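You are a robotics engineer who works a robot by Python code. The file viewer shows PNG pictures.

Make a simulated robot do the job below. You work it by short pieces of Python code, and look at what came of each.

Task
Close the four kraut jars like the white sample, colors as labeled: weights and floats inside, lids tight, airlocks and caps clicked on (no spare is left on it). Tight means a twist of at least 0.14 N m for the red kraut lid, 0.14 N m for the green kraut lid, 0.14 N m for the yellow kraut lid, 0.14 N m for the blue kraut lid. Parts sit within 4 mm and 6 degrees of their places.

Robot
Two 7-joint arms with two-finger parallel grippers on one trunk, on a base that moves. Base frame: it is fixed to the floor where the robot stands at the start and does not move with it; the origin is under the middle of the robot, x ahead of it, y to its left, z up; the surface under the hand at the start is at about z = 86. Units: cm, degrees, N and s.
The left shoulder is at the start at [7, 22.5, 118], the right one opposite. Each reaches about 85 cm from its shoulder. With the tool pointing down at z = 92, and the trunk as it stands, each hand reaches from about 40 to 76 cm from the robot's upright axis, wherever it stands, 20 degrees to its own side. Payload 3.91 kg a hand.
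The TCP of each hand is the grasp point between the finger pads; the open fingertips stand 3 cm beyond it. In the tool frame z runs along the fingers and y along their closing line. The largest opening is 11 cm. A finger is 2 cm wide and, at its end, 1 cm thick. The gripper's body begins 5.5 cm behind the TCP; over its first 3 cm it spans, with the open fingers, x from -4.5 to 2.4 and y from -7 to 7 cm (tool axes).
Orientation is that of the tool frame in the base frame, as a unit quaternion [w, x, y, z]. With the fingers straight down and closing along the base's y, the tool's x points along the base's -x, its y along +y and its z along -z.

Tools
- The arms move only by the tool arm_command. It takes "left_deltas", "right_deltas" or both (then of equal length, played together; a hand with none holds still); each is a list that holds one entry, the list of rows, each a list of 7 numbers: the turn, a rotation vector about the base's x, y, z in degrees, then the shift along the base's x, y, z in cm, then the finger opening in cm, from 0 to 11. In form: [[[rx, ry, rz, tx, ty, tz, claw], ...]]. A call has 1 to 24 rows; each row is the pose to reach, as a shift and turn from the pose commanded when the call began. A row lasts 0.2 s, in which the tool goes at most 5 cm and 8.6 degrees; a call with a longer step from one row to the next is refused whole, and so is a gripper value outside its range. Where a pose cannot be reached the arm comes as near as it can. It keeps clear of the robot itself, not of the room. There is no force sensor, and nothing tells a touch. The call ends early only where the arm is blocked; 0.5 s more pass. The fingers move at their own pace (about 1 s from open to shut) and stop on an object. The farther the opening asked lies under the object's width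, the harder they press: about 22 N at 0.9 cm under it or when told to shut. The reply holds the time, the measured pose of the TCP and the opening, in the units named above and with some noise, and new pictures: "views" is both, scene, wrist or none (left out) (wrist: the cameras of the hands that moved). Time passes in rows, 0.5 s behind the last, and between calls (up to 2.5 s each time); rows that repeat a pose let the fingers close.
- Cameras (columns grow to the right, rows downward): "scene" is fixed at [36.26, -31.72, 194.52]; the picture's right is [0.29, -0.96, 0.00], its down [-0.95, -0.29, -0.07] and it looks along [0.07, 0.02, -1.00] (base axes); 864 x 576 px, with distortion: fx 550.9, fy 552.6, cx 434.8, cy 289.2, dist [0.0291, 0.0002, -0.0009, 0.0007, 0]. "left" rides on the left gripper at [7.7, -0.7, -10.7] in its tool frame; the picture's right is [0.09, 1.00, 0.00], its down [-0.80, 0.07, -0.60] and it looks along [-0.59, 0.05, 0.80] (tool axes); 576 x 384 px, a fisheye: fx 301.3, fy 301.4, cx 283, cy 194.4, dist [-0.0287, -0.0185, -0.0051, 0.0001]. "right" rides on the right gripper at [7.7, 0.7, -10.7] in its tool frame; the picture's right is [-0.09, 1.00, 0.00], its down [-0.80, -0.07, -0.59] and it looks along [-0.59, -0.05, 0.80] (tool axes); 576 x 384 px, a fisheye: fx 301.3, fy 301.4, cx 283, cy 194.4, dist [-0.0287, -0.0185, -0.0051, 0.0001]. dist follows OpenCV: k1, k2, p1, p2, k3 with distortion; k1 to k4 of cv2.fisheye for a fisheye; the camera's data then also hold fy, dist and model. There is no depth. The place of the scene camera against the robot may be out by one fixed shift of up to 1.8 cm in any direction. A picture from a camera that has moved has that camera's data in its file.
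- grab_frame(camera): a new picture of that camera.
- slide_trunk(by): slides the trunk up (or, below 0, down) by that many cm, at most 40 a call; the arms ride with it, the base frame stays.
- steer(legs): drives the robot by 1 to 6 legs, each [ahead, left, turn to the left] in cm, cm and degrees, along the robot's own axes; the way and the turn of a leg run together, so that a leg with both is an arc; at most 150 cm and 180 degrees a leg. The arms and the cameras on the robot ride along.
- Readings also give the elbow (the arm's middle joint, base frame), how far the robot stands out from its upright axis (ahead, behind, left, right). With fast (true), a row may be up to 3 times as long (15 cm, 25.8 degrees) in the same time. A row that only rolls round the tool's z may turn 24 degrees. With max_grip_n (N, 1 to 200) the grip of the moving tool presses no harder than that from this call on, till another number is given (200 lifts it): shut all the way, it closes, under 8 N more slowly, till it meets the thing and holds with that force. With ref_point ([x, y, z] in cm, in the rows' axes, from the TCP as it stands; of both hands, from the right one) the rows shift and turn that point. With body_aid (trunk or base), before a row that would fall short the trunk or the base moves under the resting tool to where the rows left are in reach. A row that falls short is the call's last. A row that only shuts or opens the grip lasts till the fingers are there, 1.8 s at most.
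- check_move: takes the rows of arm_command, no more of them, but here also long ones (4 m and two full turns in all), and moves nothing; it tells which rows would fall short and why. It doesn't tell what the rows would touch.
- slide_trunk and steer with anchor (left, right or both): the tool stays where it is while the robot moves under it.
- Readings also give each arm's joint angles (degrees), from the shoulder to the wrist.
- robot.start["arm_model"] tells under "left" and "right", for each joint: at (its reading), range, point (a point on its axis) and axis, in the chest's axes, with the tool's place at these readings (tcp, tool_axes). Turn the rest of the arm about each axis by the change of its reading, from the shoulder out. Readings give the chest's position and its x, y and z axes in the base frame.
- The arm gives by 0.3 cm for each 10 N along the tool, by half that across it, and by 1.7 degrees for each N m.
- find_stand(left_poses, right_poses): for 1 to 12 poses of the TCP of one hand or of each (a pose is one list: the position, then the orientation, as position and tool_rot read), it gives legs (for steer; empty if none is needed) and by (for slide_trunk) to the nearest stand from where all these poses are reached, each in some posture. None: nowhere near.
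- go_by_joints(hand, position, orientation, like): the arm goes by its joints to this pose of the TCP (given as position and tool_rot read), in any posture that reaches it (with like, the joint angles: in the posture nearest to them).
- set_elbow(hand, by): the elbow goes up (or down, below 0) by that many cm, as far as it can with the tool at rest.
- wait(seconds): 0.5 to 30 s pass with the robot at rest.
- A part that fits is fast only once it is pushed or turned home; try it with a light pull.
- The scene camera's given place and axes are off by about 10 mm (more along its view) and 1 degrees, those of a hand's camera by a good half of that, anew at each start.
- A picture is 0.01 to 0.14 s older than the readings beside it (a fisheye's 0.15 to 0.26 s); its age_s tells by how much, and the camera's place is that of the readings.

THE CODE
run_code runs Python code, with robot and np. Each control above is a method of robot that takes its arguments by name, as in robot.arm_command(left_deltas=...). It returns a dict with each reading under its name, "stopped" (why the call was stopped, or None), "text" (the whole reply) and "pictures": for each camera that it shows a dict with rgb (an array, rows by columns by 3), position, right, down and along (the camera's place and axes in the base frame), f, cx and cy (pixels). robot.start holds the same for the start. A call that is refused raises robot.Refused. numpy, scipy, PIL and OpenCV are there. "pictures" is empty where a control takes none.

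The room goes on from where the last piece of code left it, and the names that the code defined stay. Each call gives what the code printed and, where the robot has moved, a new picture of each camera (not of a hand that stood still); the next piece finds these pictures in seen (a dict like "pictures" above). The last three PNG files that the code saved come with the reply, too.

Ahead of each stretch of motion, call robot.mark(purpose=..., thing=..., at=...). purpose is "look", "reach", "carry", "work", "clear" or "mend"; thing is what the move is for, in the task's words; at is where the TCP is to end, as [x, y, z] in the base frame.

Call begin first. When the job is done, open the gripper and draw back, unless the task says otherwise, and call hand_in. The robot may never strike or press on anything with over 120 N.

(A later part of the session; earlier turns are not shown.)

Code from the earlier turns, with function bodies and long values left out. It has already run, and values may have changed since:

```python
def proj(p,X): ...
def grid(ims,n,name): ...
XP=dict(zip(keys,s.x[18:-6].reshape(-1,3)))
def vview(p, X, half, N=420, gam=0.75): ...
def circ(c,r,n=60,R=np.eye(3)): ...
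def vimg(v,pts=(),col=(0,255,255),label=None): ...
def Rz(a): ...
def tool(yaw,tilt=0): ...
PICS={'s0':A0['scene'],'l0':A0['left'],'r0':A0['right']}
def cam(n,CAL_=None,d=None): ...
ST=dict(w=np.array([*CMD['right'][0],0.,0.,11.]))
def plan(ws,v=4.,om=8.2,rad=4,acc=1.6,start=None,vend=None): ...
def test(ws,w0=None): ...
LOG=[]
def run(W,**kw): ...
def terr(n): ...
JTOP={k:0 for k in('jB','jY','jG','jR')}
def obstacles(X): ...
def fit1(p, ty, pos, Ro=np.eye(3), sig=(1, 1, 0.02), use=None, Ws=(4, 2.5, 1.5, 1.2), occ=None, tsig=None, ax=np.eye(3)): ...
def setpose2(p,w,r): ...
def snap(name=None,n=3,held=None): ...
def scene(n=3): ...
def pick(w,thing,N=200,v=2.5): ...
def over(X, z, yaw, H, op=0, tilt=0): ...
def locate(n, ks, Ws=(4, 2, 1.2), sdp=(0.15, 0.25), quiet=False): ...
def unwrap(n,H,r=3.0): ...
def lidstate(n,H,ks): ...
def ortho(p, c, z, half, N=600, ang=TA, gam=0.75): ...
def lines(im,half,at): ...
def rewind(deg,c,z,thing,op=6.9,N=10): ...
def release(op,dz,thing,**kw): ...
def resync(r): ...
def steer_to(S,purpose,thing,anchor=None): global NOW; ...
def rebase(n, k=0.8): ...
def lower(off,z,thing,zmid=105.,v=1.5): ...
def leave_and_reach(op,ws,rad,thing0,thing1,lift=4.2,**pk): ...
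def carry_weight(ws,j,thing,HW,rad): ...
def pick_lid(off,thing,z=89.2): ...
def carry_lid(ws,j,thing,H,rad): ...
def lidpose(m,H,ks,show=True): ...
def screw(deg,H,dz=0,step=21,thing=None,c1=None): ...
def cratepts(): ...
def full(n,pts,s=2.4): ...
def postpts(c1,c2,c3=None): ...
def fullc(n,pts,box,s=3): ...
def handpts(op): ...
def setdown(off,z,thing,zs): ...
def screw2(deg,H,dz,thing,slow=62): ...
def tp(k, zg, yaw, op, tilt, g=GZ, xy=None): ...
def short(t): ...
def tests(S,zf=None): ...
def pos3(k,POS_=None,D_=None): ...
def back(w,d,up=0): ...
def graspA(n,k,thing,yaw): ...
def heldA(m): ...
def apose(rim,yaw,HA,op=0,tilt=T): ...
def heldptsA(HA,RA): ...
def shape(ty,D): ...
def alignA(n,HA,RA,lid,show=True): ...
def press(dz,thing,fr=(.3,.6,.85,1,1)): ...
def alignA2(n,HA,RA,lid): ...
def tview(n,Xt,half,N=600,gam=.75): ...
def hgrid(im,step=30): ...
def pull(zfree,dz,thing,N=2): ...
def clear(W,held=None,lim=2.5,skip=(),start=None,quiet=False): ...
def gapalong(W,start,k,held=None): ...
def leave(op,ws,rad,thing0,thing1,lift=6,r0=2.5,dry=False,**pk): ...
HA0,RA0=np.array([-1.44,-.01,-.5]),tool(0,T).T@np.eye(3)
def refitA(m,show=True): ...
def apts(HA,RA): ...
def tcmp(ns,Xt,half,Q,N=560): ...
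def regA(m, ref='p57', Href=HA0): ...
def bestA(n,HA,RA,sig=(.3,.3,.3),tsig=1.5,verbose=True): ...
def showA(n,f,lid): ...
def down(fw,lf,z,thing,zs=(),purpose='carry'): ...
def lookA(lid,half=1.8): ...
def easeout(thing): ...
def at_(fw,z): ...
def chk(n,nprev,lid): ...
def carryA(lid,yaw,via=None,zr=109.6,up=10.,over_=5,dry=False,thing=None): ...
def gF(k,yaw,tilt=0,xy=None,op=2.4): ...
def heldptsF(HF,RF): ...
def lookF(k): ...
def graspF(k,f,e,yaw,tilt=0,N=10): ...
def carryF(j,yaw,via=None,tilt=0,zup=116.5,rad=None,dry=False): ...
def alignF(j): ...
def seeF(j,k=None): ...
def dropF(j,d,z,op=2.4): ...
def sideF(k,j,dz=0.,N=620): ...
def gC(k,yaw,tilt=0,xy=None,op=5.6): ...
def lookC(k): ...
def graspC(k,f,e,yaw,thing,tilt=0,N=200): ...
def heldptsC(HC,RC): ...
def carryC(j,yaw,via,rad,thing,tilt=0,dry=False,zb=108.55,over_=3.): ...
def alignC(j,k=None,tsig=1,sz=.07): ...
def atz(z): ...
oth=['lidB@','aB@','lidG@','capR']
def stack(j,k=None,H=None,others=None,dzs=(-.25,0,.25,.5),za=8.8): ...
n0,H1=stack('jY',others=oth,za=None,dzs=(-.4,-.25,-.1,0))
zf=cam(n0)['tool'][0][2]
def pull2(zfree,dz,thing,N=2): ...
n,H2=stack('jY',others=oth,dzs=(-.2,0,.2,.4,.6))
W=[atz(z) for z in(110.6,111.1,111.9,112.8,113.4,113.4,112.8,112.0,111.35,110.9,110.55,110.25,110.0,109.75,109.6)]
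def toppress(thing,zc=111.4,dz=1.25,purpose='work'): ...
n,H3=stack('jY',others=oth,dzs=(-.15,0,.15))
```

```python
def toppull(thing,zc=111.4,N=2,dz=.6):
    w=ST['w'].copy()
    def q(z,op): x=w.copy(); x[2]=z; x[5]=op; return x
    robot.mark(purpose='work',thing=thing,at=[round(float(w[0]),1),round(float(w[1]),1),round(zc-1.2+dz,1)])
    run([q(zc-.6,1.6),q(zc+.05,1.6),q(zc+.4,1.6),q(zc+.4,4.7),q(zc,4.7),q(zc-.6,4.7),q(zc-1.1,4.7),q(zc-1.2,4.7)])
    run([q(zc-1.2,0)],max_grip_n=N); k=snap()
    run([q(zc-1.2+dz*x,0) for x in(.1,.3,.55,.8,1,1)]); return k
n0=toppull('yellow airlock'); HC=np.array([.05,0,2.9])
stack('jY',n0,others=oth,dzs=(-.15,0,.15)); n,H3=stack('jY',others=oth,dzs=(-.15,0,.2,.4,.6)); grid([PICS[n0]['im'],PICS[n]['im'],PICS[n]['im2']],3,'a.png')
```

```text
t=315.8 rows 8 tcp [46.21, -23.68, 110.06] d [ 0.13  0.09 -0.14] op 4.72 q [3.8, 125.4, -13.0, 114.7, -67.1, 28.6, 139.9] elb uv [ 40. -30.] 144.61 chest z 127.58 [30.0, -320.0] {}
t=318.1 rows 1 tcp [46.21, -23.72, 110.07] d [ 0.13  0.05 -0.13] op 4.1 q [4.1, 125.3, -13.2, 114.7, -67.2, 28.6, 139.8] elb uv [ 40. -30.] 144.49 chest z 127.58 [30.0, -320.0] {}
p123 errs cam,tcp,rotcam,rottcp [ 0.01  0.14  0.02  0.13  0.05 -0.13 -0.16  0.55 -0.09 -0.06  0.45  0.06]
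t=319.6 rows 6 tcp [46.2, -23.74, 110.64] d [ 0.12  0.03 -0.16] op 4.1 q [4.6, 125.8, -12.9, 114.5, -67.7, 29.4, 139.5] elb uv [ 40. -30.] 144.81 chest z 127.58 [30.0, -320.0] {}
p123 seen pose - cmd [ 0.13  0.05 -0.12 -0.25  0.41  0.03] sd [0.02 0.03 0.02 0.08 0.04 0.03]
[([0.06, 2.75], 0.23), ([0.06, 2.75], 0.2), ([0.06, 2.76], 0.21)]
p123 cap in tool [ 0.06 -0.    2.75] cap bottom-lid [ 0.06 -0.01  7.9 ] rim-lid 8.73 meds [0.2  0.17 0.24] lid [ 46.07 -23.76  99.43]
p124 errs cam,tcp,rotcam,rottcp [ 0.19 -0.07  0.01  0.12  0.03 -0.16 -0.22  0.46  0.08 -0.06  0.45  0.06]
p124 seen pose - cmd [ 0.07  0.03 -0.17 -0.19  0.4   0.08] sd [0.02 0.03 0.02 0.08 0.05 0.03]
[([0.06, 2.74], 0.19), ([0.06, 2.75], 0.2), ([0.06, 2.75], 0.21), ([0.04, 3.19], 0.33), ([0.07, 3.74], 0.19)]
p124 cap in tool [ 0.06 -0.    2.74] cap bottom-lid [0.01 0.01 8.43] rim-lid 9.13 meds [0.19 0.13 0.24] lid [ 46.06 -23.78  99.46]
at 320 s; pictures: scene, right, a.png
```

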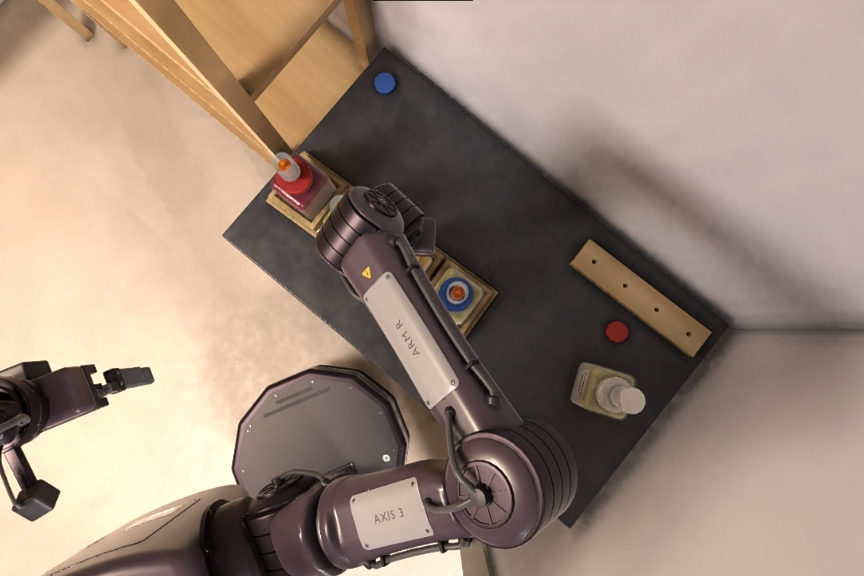

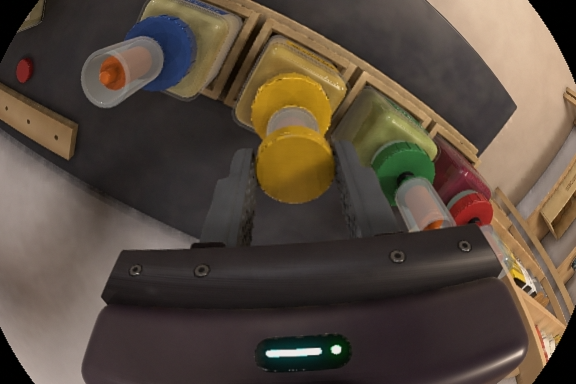

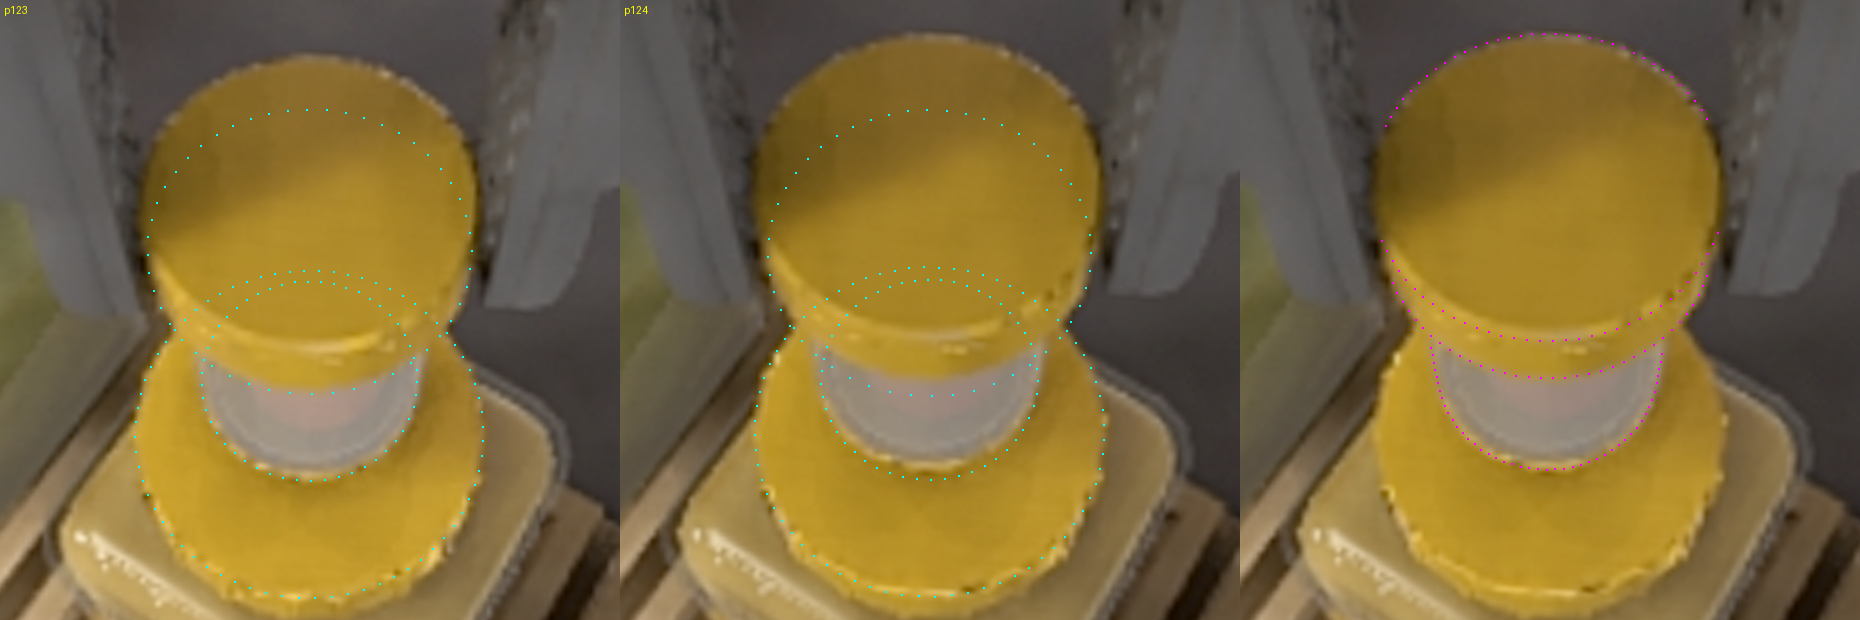

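```python
def anaA(k,j,H,others):
    p=cam(k); t,R=p['tool']; PICS[k]['occ']=[(t+R@H,R@RA0,[(1.75,-5.4,0),(.8,-6.5,-5.4)])]; PICS[k]['d']=np.zeros(6); o=locate(k,others,quiet=True); PICS[k].pop('occ')
    p=cam(k); t,R=p['tool']; Ry=Rz(PICS[k]['w'][3]); c=pos3('lid'+j[1]+'@')
    fl=fit1(p,'lid',c,sig=(.15,.15,.1),occ=[(c+[0,0,8.62],np.eye(3),[(1.8,-5.5,0),(.9,-6.5,-5.4)])],Ws=(3,2,1.2))
    v=vview(p,fl['pos']+[0,0,5.2],4.6,620); c=fl['pos']
    Q=np.vstack([circ(c+[0,0,8.62],1.68,50),circ(c+[0,0,8.62-5.05],1.68,50),circ(c+[0,0,1.51],2.96,70)])
    print(k,'cmd z',round(PICS[k]['w'][2],2),'hand-lid (fwd,left,up)',np.round(Ry.T@(t-fl['pos']),2),'rot',np.round(Ry.T@o[3:],2),'op',PICS[k]['op'])
    return vimg(v,[Q],label=k)
oB=['lidY@','lidG@','capY','f1']; oY=['lidB@','lidG@','lidR@','f4']
ims=[anaA(k,'jB',HA0,oB) for k in('p89','p90','p91')]+[anaA(k,'jY',HA0,oY) for k in('p81','p82','p83')]
grid(ims,3,'a.png')
print(robot.start['text'][:1500])
```

```text
p89 cmd z 106.85 hand-lid (fwd,left,up) [-0.97  0.01  7.5 ] rot [ 0.09 -0.14 -0.34] op 3.24
p90 cmd z 106.1 hand-lid (fwd,left,up) [-0.88  0.02  7.42] rot [-0.06 -0.09  0.05] op 3.24
p91 cmd z 107.65 hand-lid (fwd,left,up) [-1.08 -0.01  7.86] rot [0.1  0.39 0.22] op 3.26
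p81 cmd z 107.3 hand-lid (fwd,left,up) [-0.94 -0.03  7.95] rot [ 0.11 -0.08 -0.06] op 3.24
p82 cmd z 106.05 hand-lid (fwd,left,up) [-0.93 -0.02  7.56] rot [-0.   -0.54  0.08] op 3.24
p83 cmd z 107.65 hand-lid (fwd,left,up) [-1.07 -0.01  7.98] rot [0.07 0.48 0.01] op 3.29
clock: 0.0
left_position: [30.23, -6.03, 119.65]
left_tool_rot: [-0.001, 0.0, 1.0, 0.001]
left_opening: 11.02
left_joint angles: [167.4, 5.6, -112.4, 106.7, -41.0, 68.7, -152.0]
left_elbow: [14.27, 23.79, 147.18]
right_position: [32.99, -39.28, 116.67]
right_tool_rot: [-0.001, 0.0, 1.0, 0.0]
right_opening: 11.02
right_joint angles: [15.1, 139.4, 2.9, 116.8, -83.6, 51.8, 114.1]
right_elbow: [2.84, -42.18, 140.44]
trunk travel left (down, up): [-67.5, 26.5]
robot x, y, heading: [0.38, 0.04, -0.1]
stands out: [37.8, 26.5, 30.4, 49.8]
chest position: [0.18, -0.17, 118.21]
chest axes: [[1.0, 0.0, -0.0011], [0.0, 1.0, 0.0009], [0.0011, -0.0009, 1.0]]
at 320 s; pictures: a.png
```

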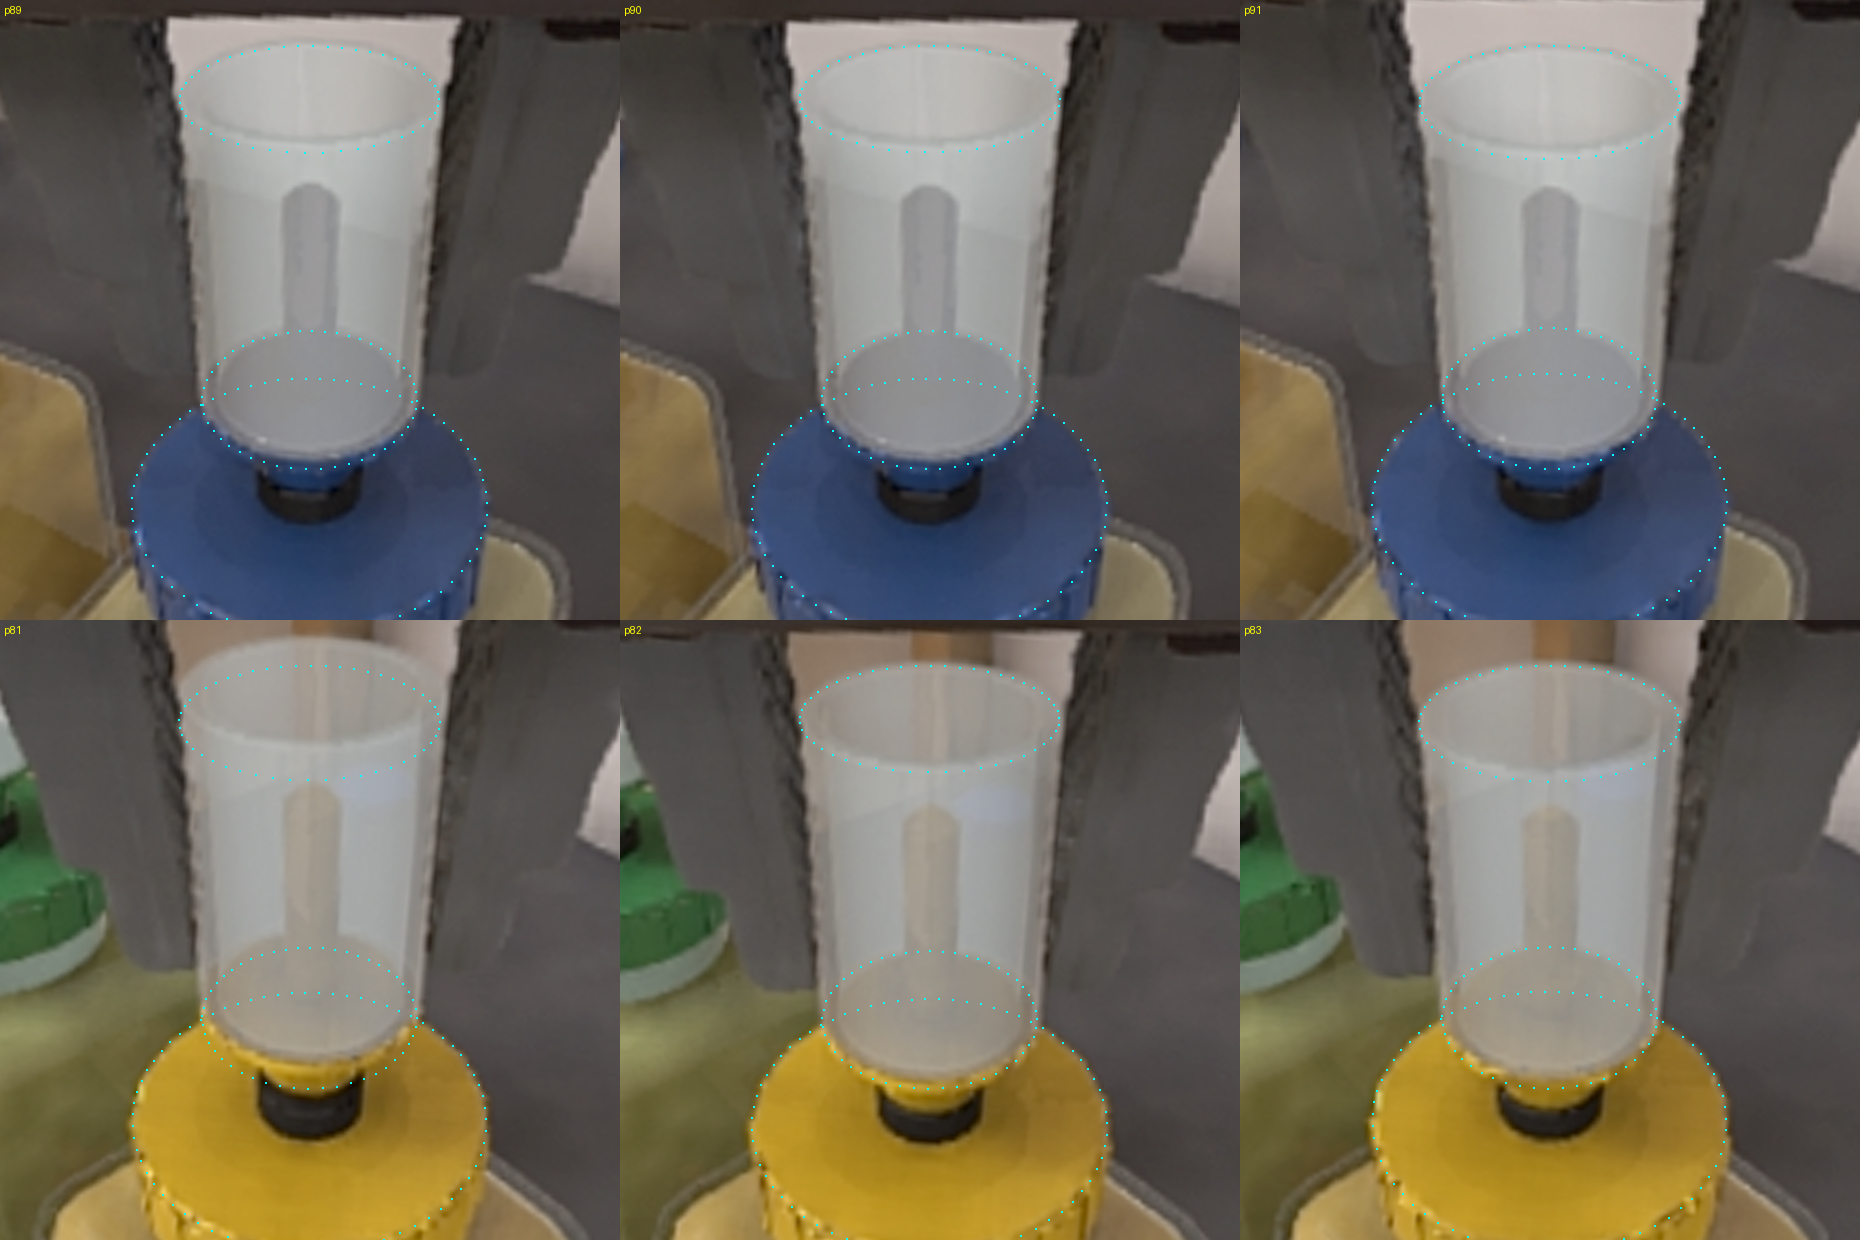

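```python
w=ST['w'].copy(); z0=w[2]
robot.mark(purpose='mend',thing='yellow airlock',at=[round(float(w[0]),1),round(float(w[1]),1),round(z0+.25,1)])
run([atz(z0),atz(z0),atz(z0+.1),atz(z0+.22),atz(z0+.25),atz(z0+.25)],max_grip_n=1)
HC=H3.copy(); n,H4=stack('jY',others=oth,dzs=(-.15,0,.2,.4,.6),za=None); grid([PICS[n]['im'],PICS[n]['im2']],2,'a.png')
```

```text
t=320.9 rows 6 tcp [46.19, -23.77, 110.92] d [ 0.11  0.   -0.13] op 4.1 q [4.8, 125.9, -12.9, 114.4, -67.9, 29.7, 139.3] elb uv [ 40. -30.] 144.62 chest z 127.58 [30.0, -320.0] {}
p125 errs cam,tcp,rotcam,rottcp [-0.04 -0.04 -0.1   0.11  0.   -0.13 -0.2   0.48  0.13 -0.06  0.45  0.06]
p125 seen pose - cmd [ 0.05  0.   -0.17 -0.25  0.4   0.08] sd [0.02 0.03 0.02 0.08 0.05 0.03]
[([0.08, 2.71], 0.18), ([0.07, 2.72], 0.18), ([0.07, 2.73], 0.17), ([0.0, 2.92], 0.36), ([0.1, 3.67], 0.16)]
p125 cap in tool [ 0.07 -0.    2.73] cap bottom-lid [-0.01 -0.03  8.69] rim-lid 9.42 meds [0.17 0.17 0.27] lid [ 46.05 -23.78  99.47]
at 321 s; pictures: scene, a.png
```

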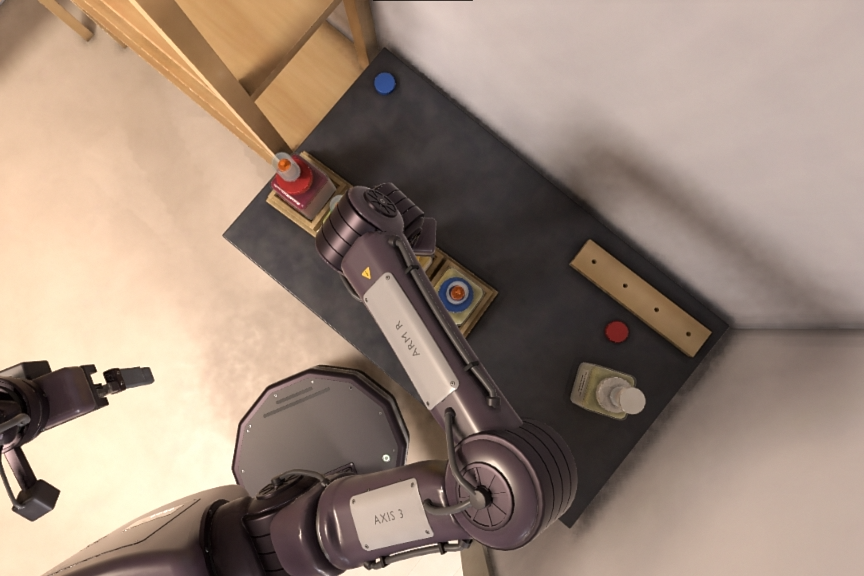

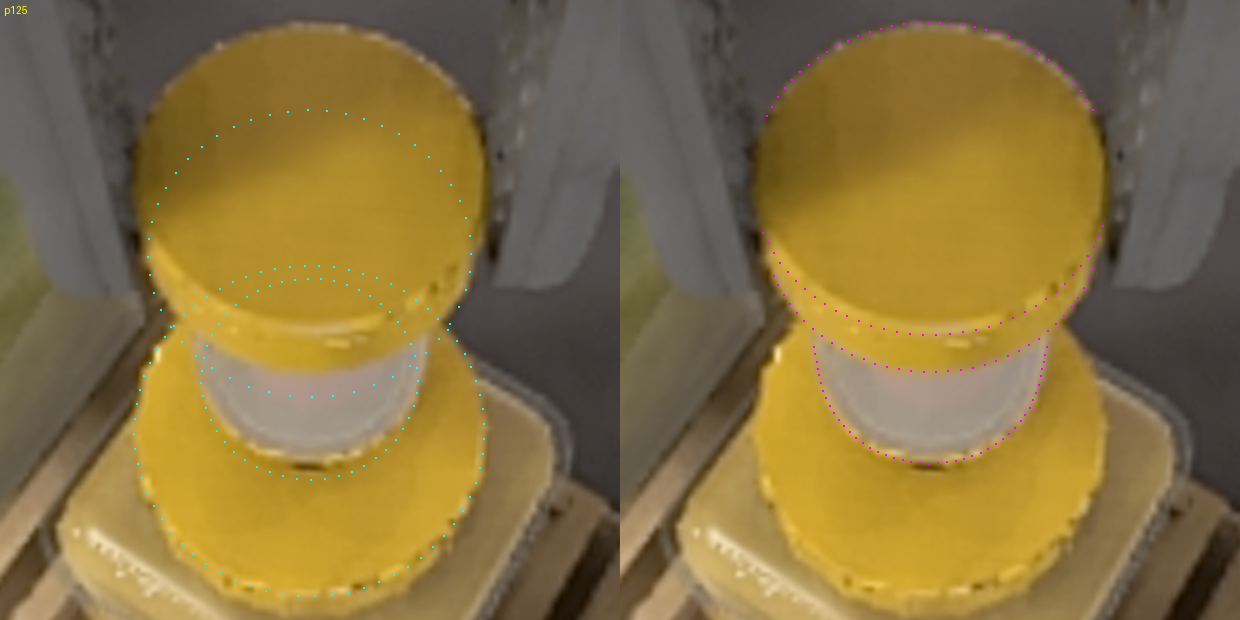

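```python
HC=H4.copy(); w=ST['w'].copy(); w[:2]-=[.03,.01]
W=[atz(z) for z in(111.1,111.5,112.3,113.1,113.5,113.1,112.3,111.6,111.15,110.8,110.5,110.2,109.9,109.6,109.4,109.35)]
robot.mark(purpose='mend',thing='yellow airlock',at=[round(float(x),1) for x in W[-1][:3]]); run(W,max_grip_n=200)
n0,H1=stack('jY',others=oth,za=None,dzs=(-.4,-.25,-.1,0)); HC=H1.copy(); zf=cam(n0)['tool'][0][2]; print(zf)
if PICS[n0]['r']['right_position'][2]<110.2:
    pull2(zf+.02,.6,'yellow airlock',1)
    n,H2=stack('jY',others=oth,dzs=(-.2,0,.2,.4,.6)); grid([PICS[n0]['im'],PICS[n]['im'],PICS[n]['im2']],3,'a.png')
```

```text
t=324.3 rows 16 tcp [46.19, -23.64, 109.88] d [0.14 0.14 0.53] op 4.01 q [4.1, 125.0, -13.6, 114.9, -66.5, 27.8, 140.1] elb uv [ 40. -30.] 144.4 chest z 127.72 [30.0, -320.0] {}
p126 errs cam,tcp,rotcam,rottcp [ 0.05  0.12  0.59  0.14  0.14  0.53 -0.02 -0.05 -0.01 -0.1  -0.13  0.06]
p126 seen pose - cmd [ 0.09  0.13  0.62 -0.06 -0.08  0.01] sd [0.02 0.03 0.02 0.08 0.05 0.04]
[([0.08, 2.29], 0.32), ([0.05, 2.72], 0.22), ([0.04, 2.73], 0.22), ([0.04, 2.73], 0.23)]
p126 cap in tool [ 0.05 -0.01  2.72] cap bottom-lid [0.05 0.07 7.83] rim-lid 8.49 meds [0.22 0.26 0.31] lid [ 46.07 -23.75  99.41]
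109.96943873603703
t=325.0 rows 2 tcp [46.15, -23.66, 109.83] d [ 0.1   0.12 -0.16] op 4.0 q [4.5, 125.0, -13.7, 115.0, -66.7, 28.1, 140.0] elb uv [ 40. -30.] 144.38 chest z 127.71 [30.0, -320.0] {}
t=325.9 rows 1 tcp [46.14, -23.69, 109.84] d [ 0.09  0.09 -0.15] op 4.09 q [4.4, 125.0, -13.8, 114.9, -66.7, 28.2, 139.9] elb uv [ 40. -30.] 144.38 chest z 127.74 [30.0, -320.0] {}
t=327.3 rows 5 tcp [46.28, -23.79, 110.5] d [ 0.23 -0.01 -0.09] op 4.09 q [4.9, 125.5, -13.5, 114.6, -67.3, 29.1, 139.5] elb uv [ 40. -30.] 144.7 chest z 127.74 [30.0, -320.0] {}
p127 errs cam,tcp,rotcam,rottcp [ 0.14  0.05  0.    0.23 -0.01 -0.09  0.14  0.38  0.04  0.05  0.47  0.06]
p127 seen pose - cmd [ 0.06  0.06 -0.13  0.08  0.32  0.1 ] sd [0.02 0.03 0.02 0.08 0.05 0.03]
[([0.06, 2.58], 0.22), ([0.06, 2.59], 0.23), ([0.05, 2.6], 0.23), ([0.06, 2.9], 0.72), ([0.08, 3.56], 0.25)]
p127 cap in tool [ 0.05 -0.01  2.6 ] cap bottom-lid [-0.02  0.03  8.45] rim-lid 9.13 meds [0.23 0.3  0.3 ] lid [ 46.07 -23.77  99.4 ]
at 327 s; pictures: scene, right, a.png
```

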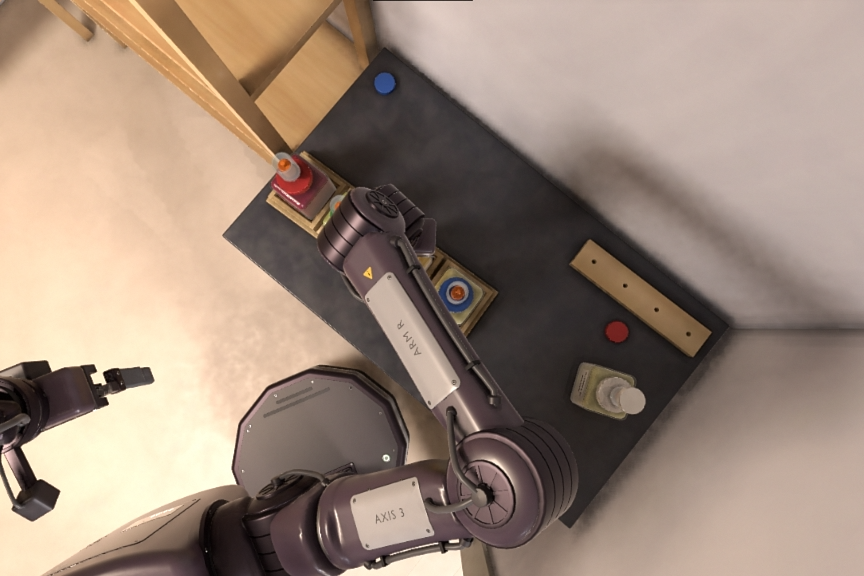

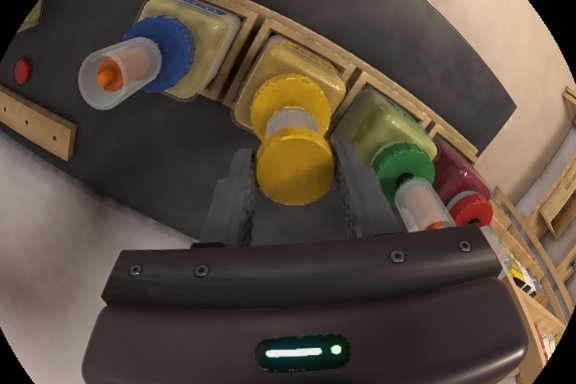

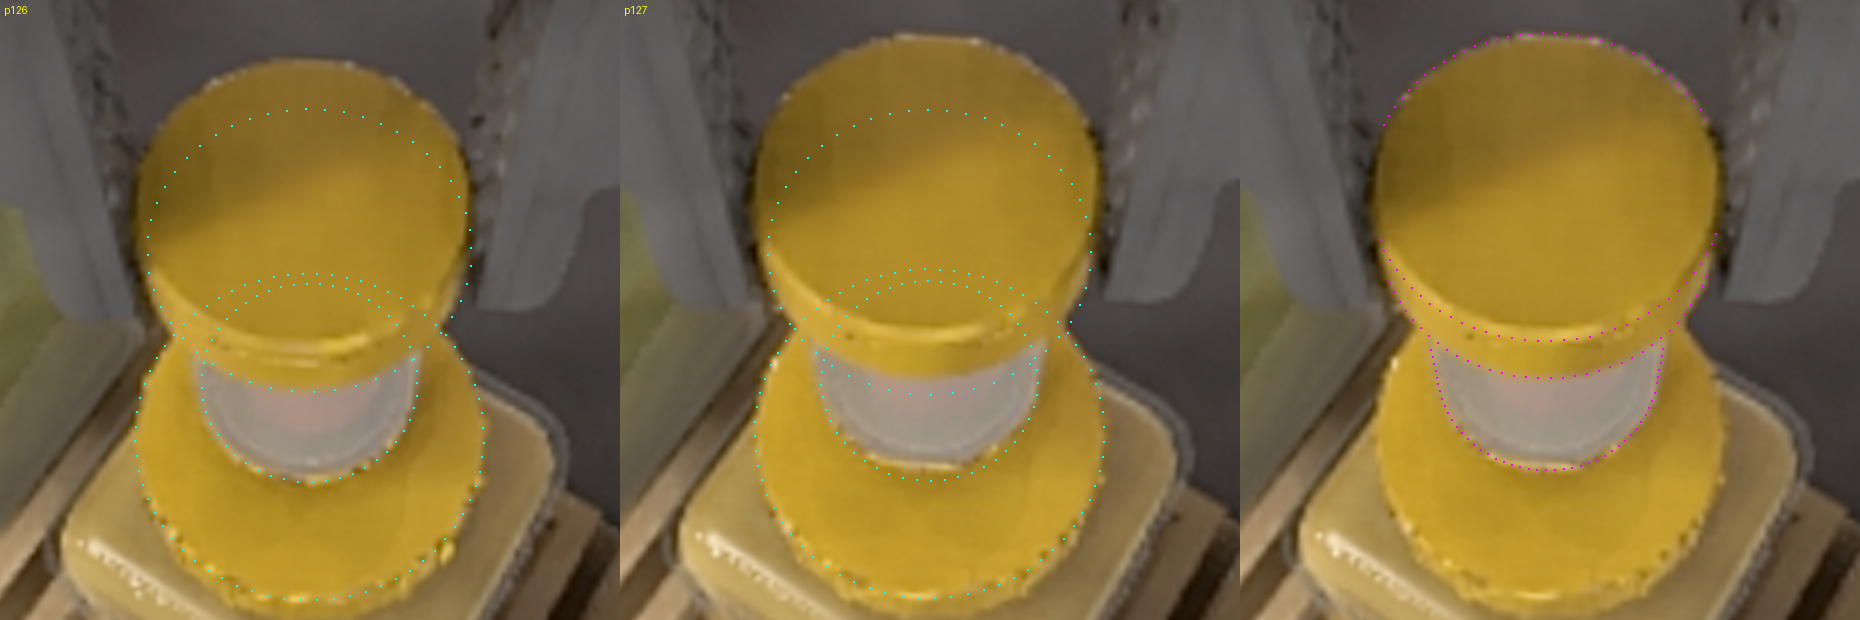

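```python
print(XP)
c=np.r_[XP['scap'][:2],0]
good=[]
for k in PICS:
    if PICS[k]['cam']!='right': continue
    p=cam(k); X=np.array([c+[0,0,100],c+[0,0,106],c+[0,0,97.5]]); uv=proj(p,X); d=np.linalg.norm(p['position']-X[0]); a=(X[0]-p['position'])/d
    r=np.hypot(uv[:,0]-283,uv[:,1]-194)
    if (a@p['along']>.3) and (r[0]<315) and 5<uv[0,1]<240 and 5<uv[0,0]<570: good.append((round(float(d),1),k,round(float(np.degrees(np.arcsin(-a[2])))),uv[0].round().tolist()))
good.sort(); print(good[:30])
grid([vimg(vview(cam(k),c+[0,0,101.5],6,460),label=k) for _,k,_,_ in good[:8]],4,'a.png')
```

```text
{'capY': array([ 50.2 , -45.64,  86.88]), 'capR': array([ 45.94, -66.66,  86.87]), 'capG': array([ 25.6 , -40.66,  86.88]), 'lidY': array([ 22.32, -54.02,  87.91]), 'lidB': array([ 33.3 , -46.16,  87.91]), 'lidR': array([ 46.53, -57.62,  87.91]), 'lidG': array([ 64.54, -20.65,  87.91]), 'f1': array([ 42.99, -47.39,  90.04]), 'f2': array([ 42.17, -76.09,  90.07]), 'f3': array([ 30.77, -23.14,  90.05]), 'f4': array([39.84, -0.78, 90.08]), 'w1': array([ 17.58, -65.61,  87.37]), 'w2': array([ 35.9 , -14.07,  87.36]), 'w3': array([43.51,  5.24, 87.36]), 'w4': array([70.  , -9.24, 87.36]), 'scap': array([ 34.45, -65.65, 106.1 ]), 'aY': array([ 49.51, -79.44,  94.16]), 'aR': array([ 52.14, -72.4 ,  94.17]), 'jB': array([ 42.58, -34.64, 100.07]), 'jG': array([ 49.98, -12.85, 100.09]), 'jR': array([ 53.65,  -1.95, 100.08]), 'tc1': array([40.97, 12.35, 85.68]), 'rk1': array([ 55.73, -54.02,  87.64]), 'rk2': array([ 61.48, -56.37,  87.66]), 'capB': array([79.49, -8.88, 86.85]), 'jY': array([ 46.26, -23.72, 100.1 ]), 'aG': array([ 57.6 , -58.35,  94.17]), 'aB': array([ 54.85, -65.4 ,  94.17])}
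[(39.8, 'r0', 45, [76.0, 142.0])]
at 327 s; pictures: a.png
```

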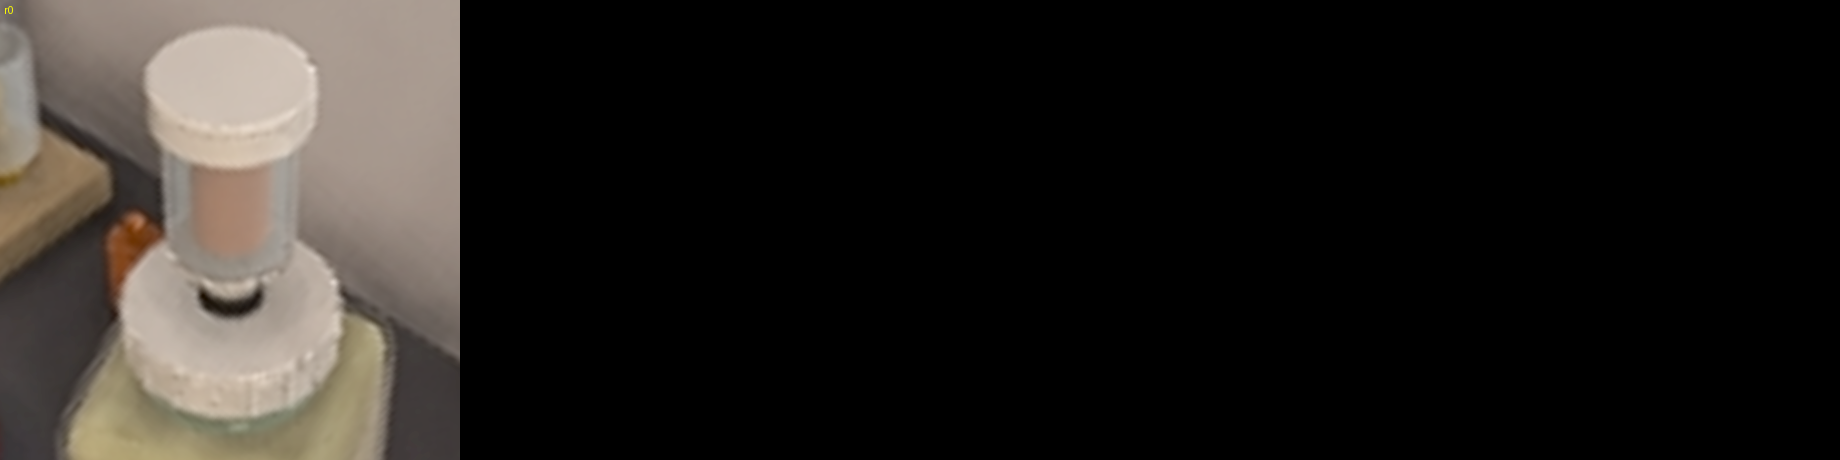

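```python
JT=dict(JTOP); 
def bodypose(j,yaw,tilt,zg=103.9,op=5.2,g=2.0): return tp('lid'+j[1]+'@',zg,yaw,op,tilt,g=g)
w=ST['w'].copy()
for tl in(42,-42):
  for yaw in(-40,-20,0,15,30,45,55,90,110):
    g=bodypose('jY',yaw,tl); u=g.copy(); u[2]+=4
    b=clear([g],start=u,lim=3,skip=('jY',),quiet=True); print(tl,yaw,{f'{a}-{c}':v[0] for (a,c),v in b.items()},test([u,g])[:150])
for W_,r in LOG:
    if 165<r['clock']<173: print(r['clock'],W_[:4,:3].tolist())
```

```text
42 -40 {} right hand would fall short: row 1, 2 (row 1: joint 5, 7 at its end (1 is at the shoulder); short by 1.1 cm and 38.0 degrees; another posture of the a
42 -20 {} right hand would fall short: row 1, 2 (row 1: joint 5, 7 at its end (1 is at the shoulder); short by 0.7 cm and 20.0 degrees; another posture of the a
42 0 {} every row is in reach
42 15 {'body-jB': 2.1} every row is in reach
42 30 {'body-jB': 0.8, 'finger-jB': 2.7} every row is in reach
42 45 {'body-jB': 1.1, 'finger-jB': 2.9} every row is in reach
42 55 {'body-jB': 1.8, 'camera-jB': 2.7} every row is in reach
42 90 {'body-jB': 1.6, 'camera-jB': 2.7} every row is in reach
42 110 {'body-jB': 0.7, 'finger-jB': 2.7} every row is in reach
-42 -40 {} every row is in reach
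-42 -20 {} every row is in reach
-42 0 {} right hand would fall short: row 1 (row 1: joint 2, 5 at its end (1 is at the shoulder); short by 0.2 cm and 3.0 degrees; another posture of the arm r
-42 15 {'body-jG': 2.1} right hand would fall short: row 1, 2 (row 1: joint 2, 5 at its end (1 is at the shoulder); short by 0.4 cm and 6.0 degrees; another posture of the ar
-42 30 {'body-jG': 0.8, 'finger-jG': 2.8} right hand would fall short: row 1, 2 (row 1: joint 2, 5 at its end (1 is at the shoulder); short by 0.4 cm and 8.0 degrees; another posture of the ar
-42 45 {'body-jG': 0.8, 'finger-jG': 3.0} right hand would fall short: row 1, 2 (row 1: joint 2, 5 at its end (1 is at the shoulder); short by 0.4 cm and 11.0 degrees; another posture of the a
-42 55 {'body-jG': -0.1} right hand would fall short: row 1, 2 (row 1: joint 2, 5 at its end (1 is at the shoulder); short by 0.4 cm and 12.0 degrees; another posture of the a
-42 90 {'body-jG': -0.1} right hand would fall short: row 1, 2 (row 1: joint 2, 5 at its end (1 is at the shoulder); short by 0.3 cm and 11.0 degrees; the last pose is in reac
-42 110 {'body-jG': 0.7, 'finger-jG': 2.7} every row is in reach
166.0 [[49.68642050374654, -70.17053665996112, 98.5196615883736], [50.13895867855739, -70.61928645973781, 97.14936477293938], [50.81116774867377, -71.28586820336393, 95.11389903908945], [51.263705923484615, -71.73461800314061, 93.74360222365522]]
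170.8 [[51.4235311011828, -71.89310522142074, 94.24252110900235], [51.42354948274428, -71.89299987173845, 96.76632255342533], [51.74201766563418, -70.06777289463503, 100.02547336706841], [52.41009428099406, -66.23884577839505, 101.71315777851635]]
171.9 [[52.94156997229817, -2.8492735028642833, 109.13814345639072], [52.94156997229817, -2.8492735028642833, 108.78814345639073], [52.94156997229817, -2.8492735028642833, 108.48814345639073], [52.94156997229817, -2.8492735028642833, 108.38814345639072]]
at 327 s; pictures: scene
```

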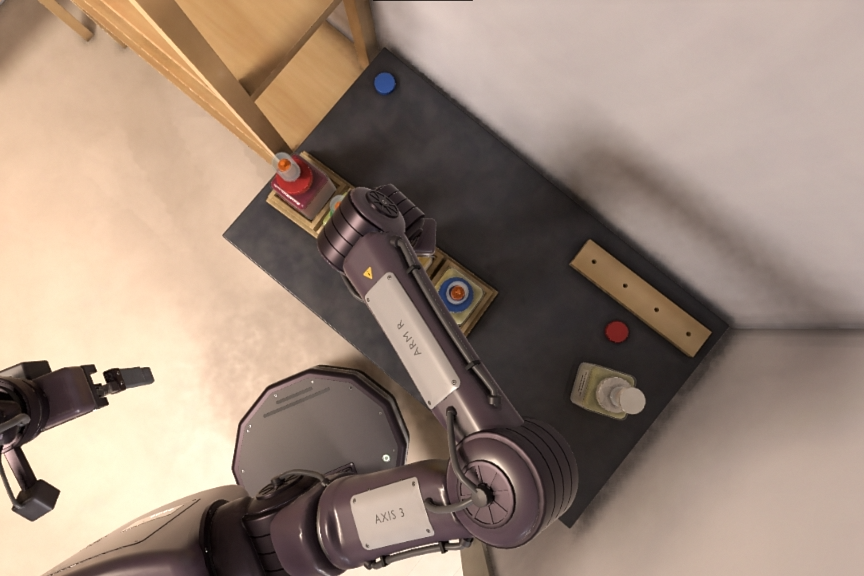

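```python
JTOP['jY']=3
w=ST['w'].copy(); s=atz(109.85); s5=s.copy(); s5[5]=5.3
g=bodypose('jY',12,42,op=5.3); g[:2]-=[.08,.05]; mid=(s5+g)/2; mid[2]+=.8
W=plan([mid,g],rad=3,start=s5,v=2.5,om=7,vend=.5); clear(W,start=s5,lim=3); t_=test(list(W)); print(t_,gapalong(W,s5,'jY'))
H=handpts(5.3)
for x in W:
    R=tool(x[3],x[4]); print({k:round(float(obstacles(v@R.T+x[:3])['jY'].min()),1) for k,v in H.items()},end=' ')
```

```text
rows 9 clearances {'finger-jY': (0.5, 0.0), 'body-jB': (2.4, 8.3)}
every row is in reach [0.5, 0.5, 0.6, 0.5, 0.5, 0.5, 0.5, 0.5, 0.5, 0.5]
{'finger': 0.5, 'body': 7.0, 'camera': 13.9, 'wrist': 14.3} {'finger': 0.6, 'body': 6.4, 'camera': 13.5, 'wrist': 13.7} {'finger': 0.5, 'body': 5.9, 'camera': 13.1, 'wrist': 13.2} {'finger': 0.5, 'body': 5.3, 'camera': 12.8, 'wrist': 12.7} {'finger': 0.5, 'body': 4.8, 'camera': 12.2, 'wrist': 12.2} {'finger': 0.5, 'body': 3.9, 'camera': 11.7, 'wrist': 11.5} {'finger': 0.5, 'body': 3.3, 'camera': 11.4, 'wrist': 11.0} {'finger': 0.5, 'body': 3.1, 'camera': 11.4, 'wrist': 10.7} {'finger': 0.5, 'body': 3.0, 'camera': 11.4, 'wrist': 10.6}
at 327 s; pictures: scene
```

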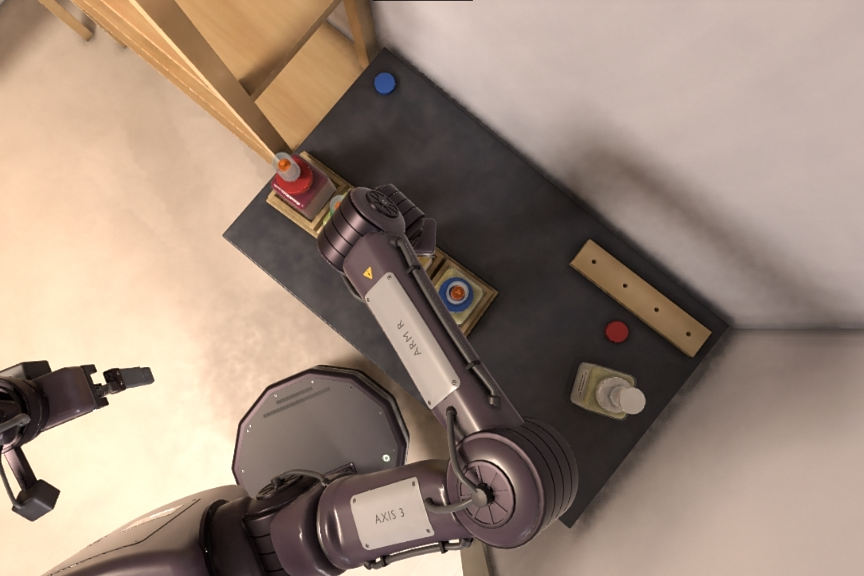

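```python
s5[5]=6.3; g[5]=6.3; mid[5]=6.3
W=plan([mid,g],rad=3,start=s5,v=2.5,om=7,vend=.4); c=clear(W,start=s5,lim=3)
robot.mark(purpose='mend',thing='yellow airlock',at=[round(float(x),1) for x in g[:3]])
run([atz(110.3),atz(110.0),s,s5],max_grip_n=200); run(list(W))
def sideview(j,k=None,others=None,half=5.2):
    k=k or snap(); p=cam(k); c=pos3('lid'+j[1]+'@')
    if others: PICS[k]['d']=np.zeros(6); locate(k,others); p=cam(k)
    t,R=p['tool']; Ry=Rz(PICS[k]['w'][3])
    fl=fit1(p,'lid',c,sig=(.3,.3,.1),occ=[(c+[0,0,8.62],np.eye(3),[(1.8,-5.5,0),(.9,-6.5,-5.4)])],Ws=(4,2,1.2)); c=fl['pos']
    print(k,'cmd z',round(PICS[k]['w'][2],2),'hand-lid (fwd,left,up)',np.round(Ry.T@(t-c),2),'lid',c,fl['n'],round(fl['med'],2))
    Q=np.vstack([circ(c+[0,0,7.88],2.03,50),circ(c+[0,0,8.95],2.03,50),circ(c+[0,0,8.62-5.05],1.68,50),circ(c+[0,0,1.51],2.96,70)])
    PICS[k]['im']=vimg(vview(p,c+[0,0,5.],half,620),[Q],label=k); PICS[k]['im2']=vimg(vview(p,c+[0,0,2.5],1.6,620),label=k); return k,Ry.T@(t-c)
n,hl=sideview('jY'); grid([PICS[n]['im'],PICS[n]['im2']],2,'a.png')
```

```text
rows 9 clearances {'finger-jY': (1.0, 0.0), 'body-jB': (2.4, 8.3)}
t=328.6 rows 4 tcp [46.17, -23.67, 109.78] d [ 0.12  0.11 -0.07] op 6.36 q [3.6, 125.0, -13.1, 114.9, -67.0, 28.0, 140.2] elb uv [ 40. -30.] 144.83 chest z 127.73 [30.0, -320.0] {}
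t=331.4 rows 9 tcp [44.84, -23.94, 105.24] d [ 0.15  0.12 -0.15] op 6.36 q [35.2, 128.9, -61.0, 143.8, -27.6, -28.2, 137.2] elb uv [ 35. -39.] 142.31 chest z 127.7 [40.0, -310.0] {}
p128 errs cam,tcp,rotcam,rottcp [ 0.03  0.1  -0.08  0.15  0.12 -0.15  0.    0.31 -0.12 -0.02  0.32 -0.19]
p128 cmd z 105.39 hand-lid (fwd,left,up) [-1.37  0.01  5.93] lid [ 46.11 -23.7   99.36] 151 0.36
at 331 s; pictures: scene, right, a.png
```

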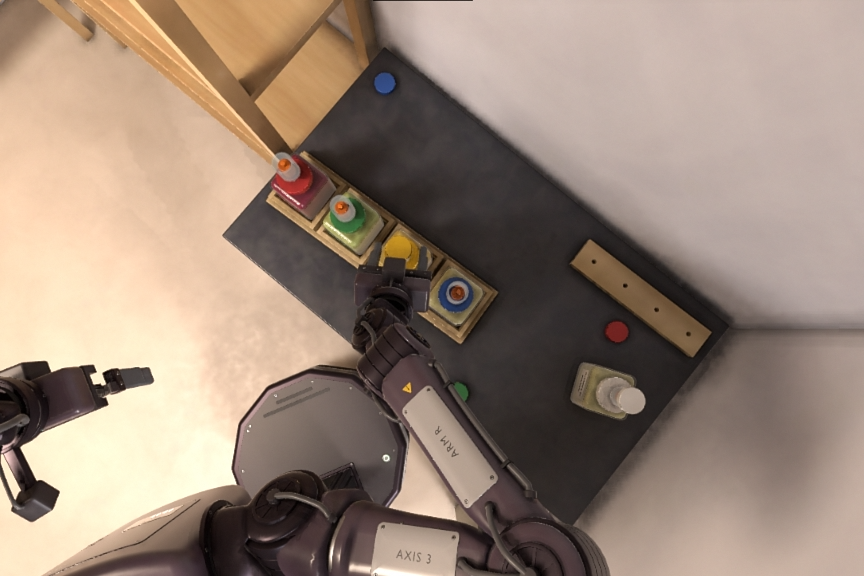

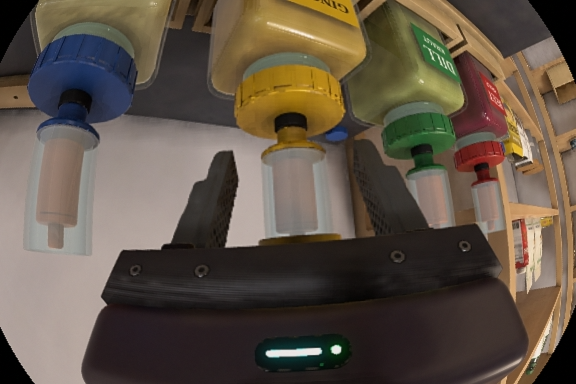

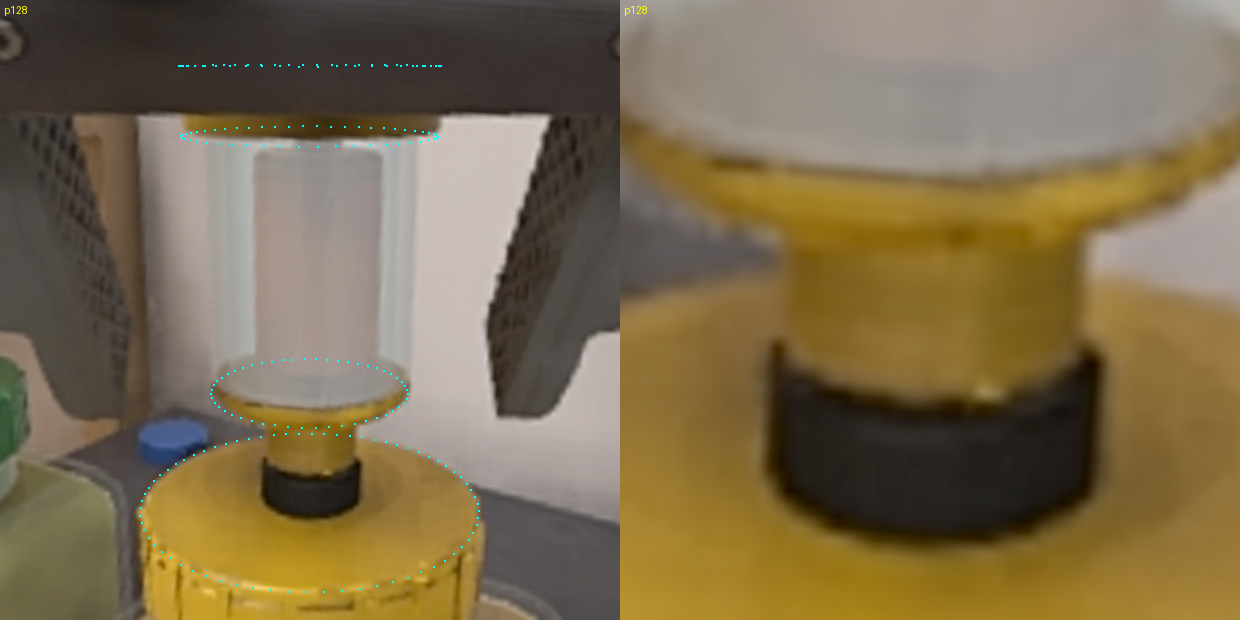

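```python
p=cam(n); ims=[]; ims2=[]
for j in('jB','jY','jG','jR'):
    c=pos3('lid'+j[1]+'@'); fl=fit1(p,'lid',c,sig=(.2,.2,.1),occ=[(c+[0,0,8.62],np.eye(3),[(1.8,-5.5,0),(.9,-6.5,-5.4)])],Ws=(3,2,1.2)); c=fl['pos']; print(j,c-pos3('lid'+j[1]+'@'),fl['n'],round(fl['med'],2))
    Q=np.vstack([circ(c+[0,0,8.62],1.68,40),circ(c+[0,0,3.85],1.68,40),circ(c+[0,0,2.18],.87,20),circ(c+[0,0,1.51],.87,20),circ(c+[0,0,8.35],.32,10)])
    ims.append(vimg(vview(p,c+[0,0,5],5,480),[Q],label=j)); ims2.append(vimg(vview(p,c+[0,0,2.7],1.9,480),[Q]))
grid(ims+ims2,4,'a.png')
```

```text
jB [ 0.05  0.09 -0.1 ] 152 0.37
jY [ 0.03  0.03 -0.03] 151 0.36
jG [-0.07 -0.07  0.02] 143 0.33
jR [ 0.01  0.04 -0.01] 110 0.25
at 331 s; pictures: a.png
```

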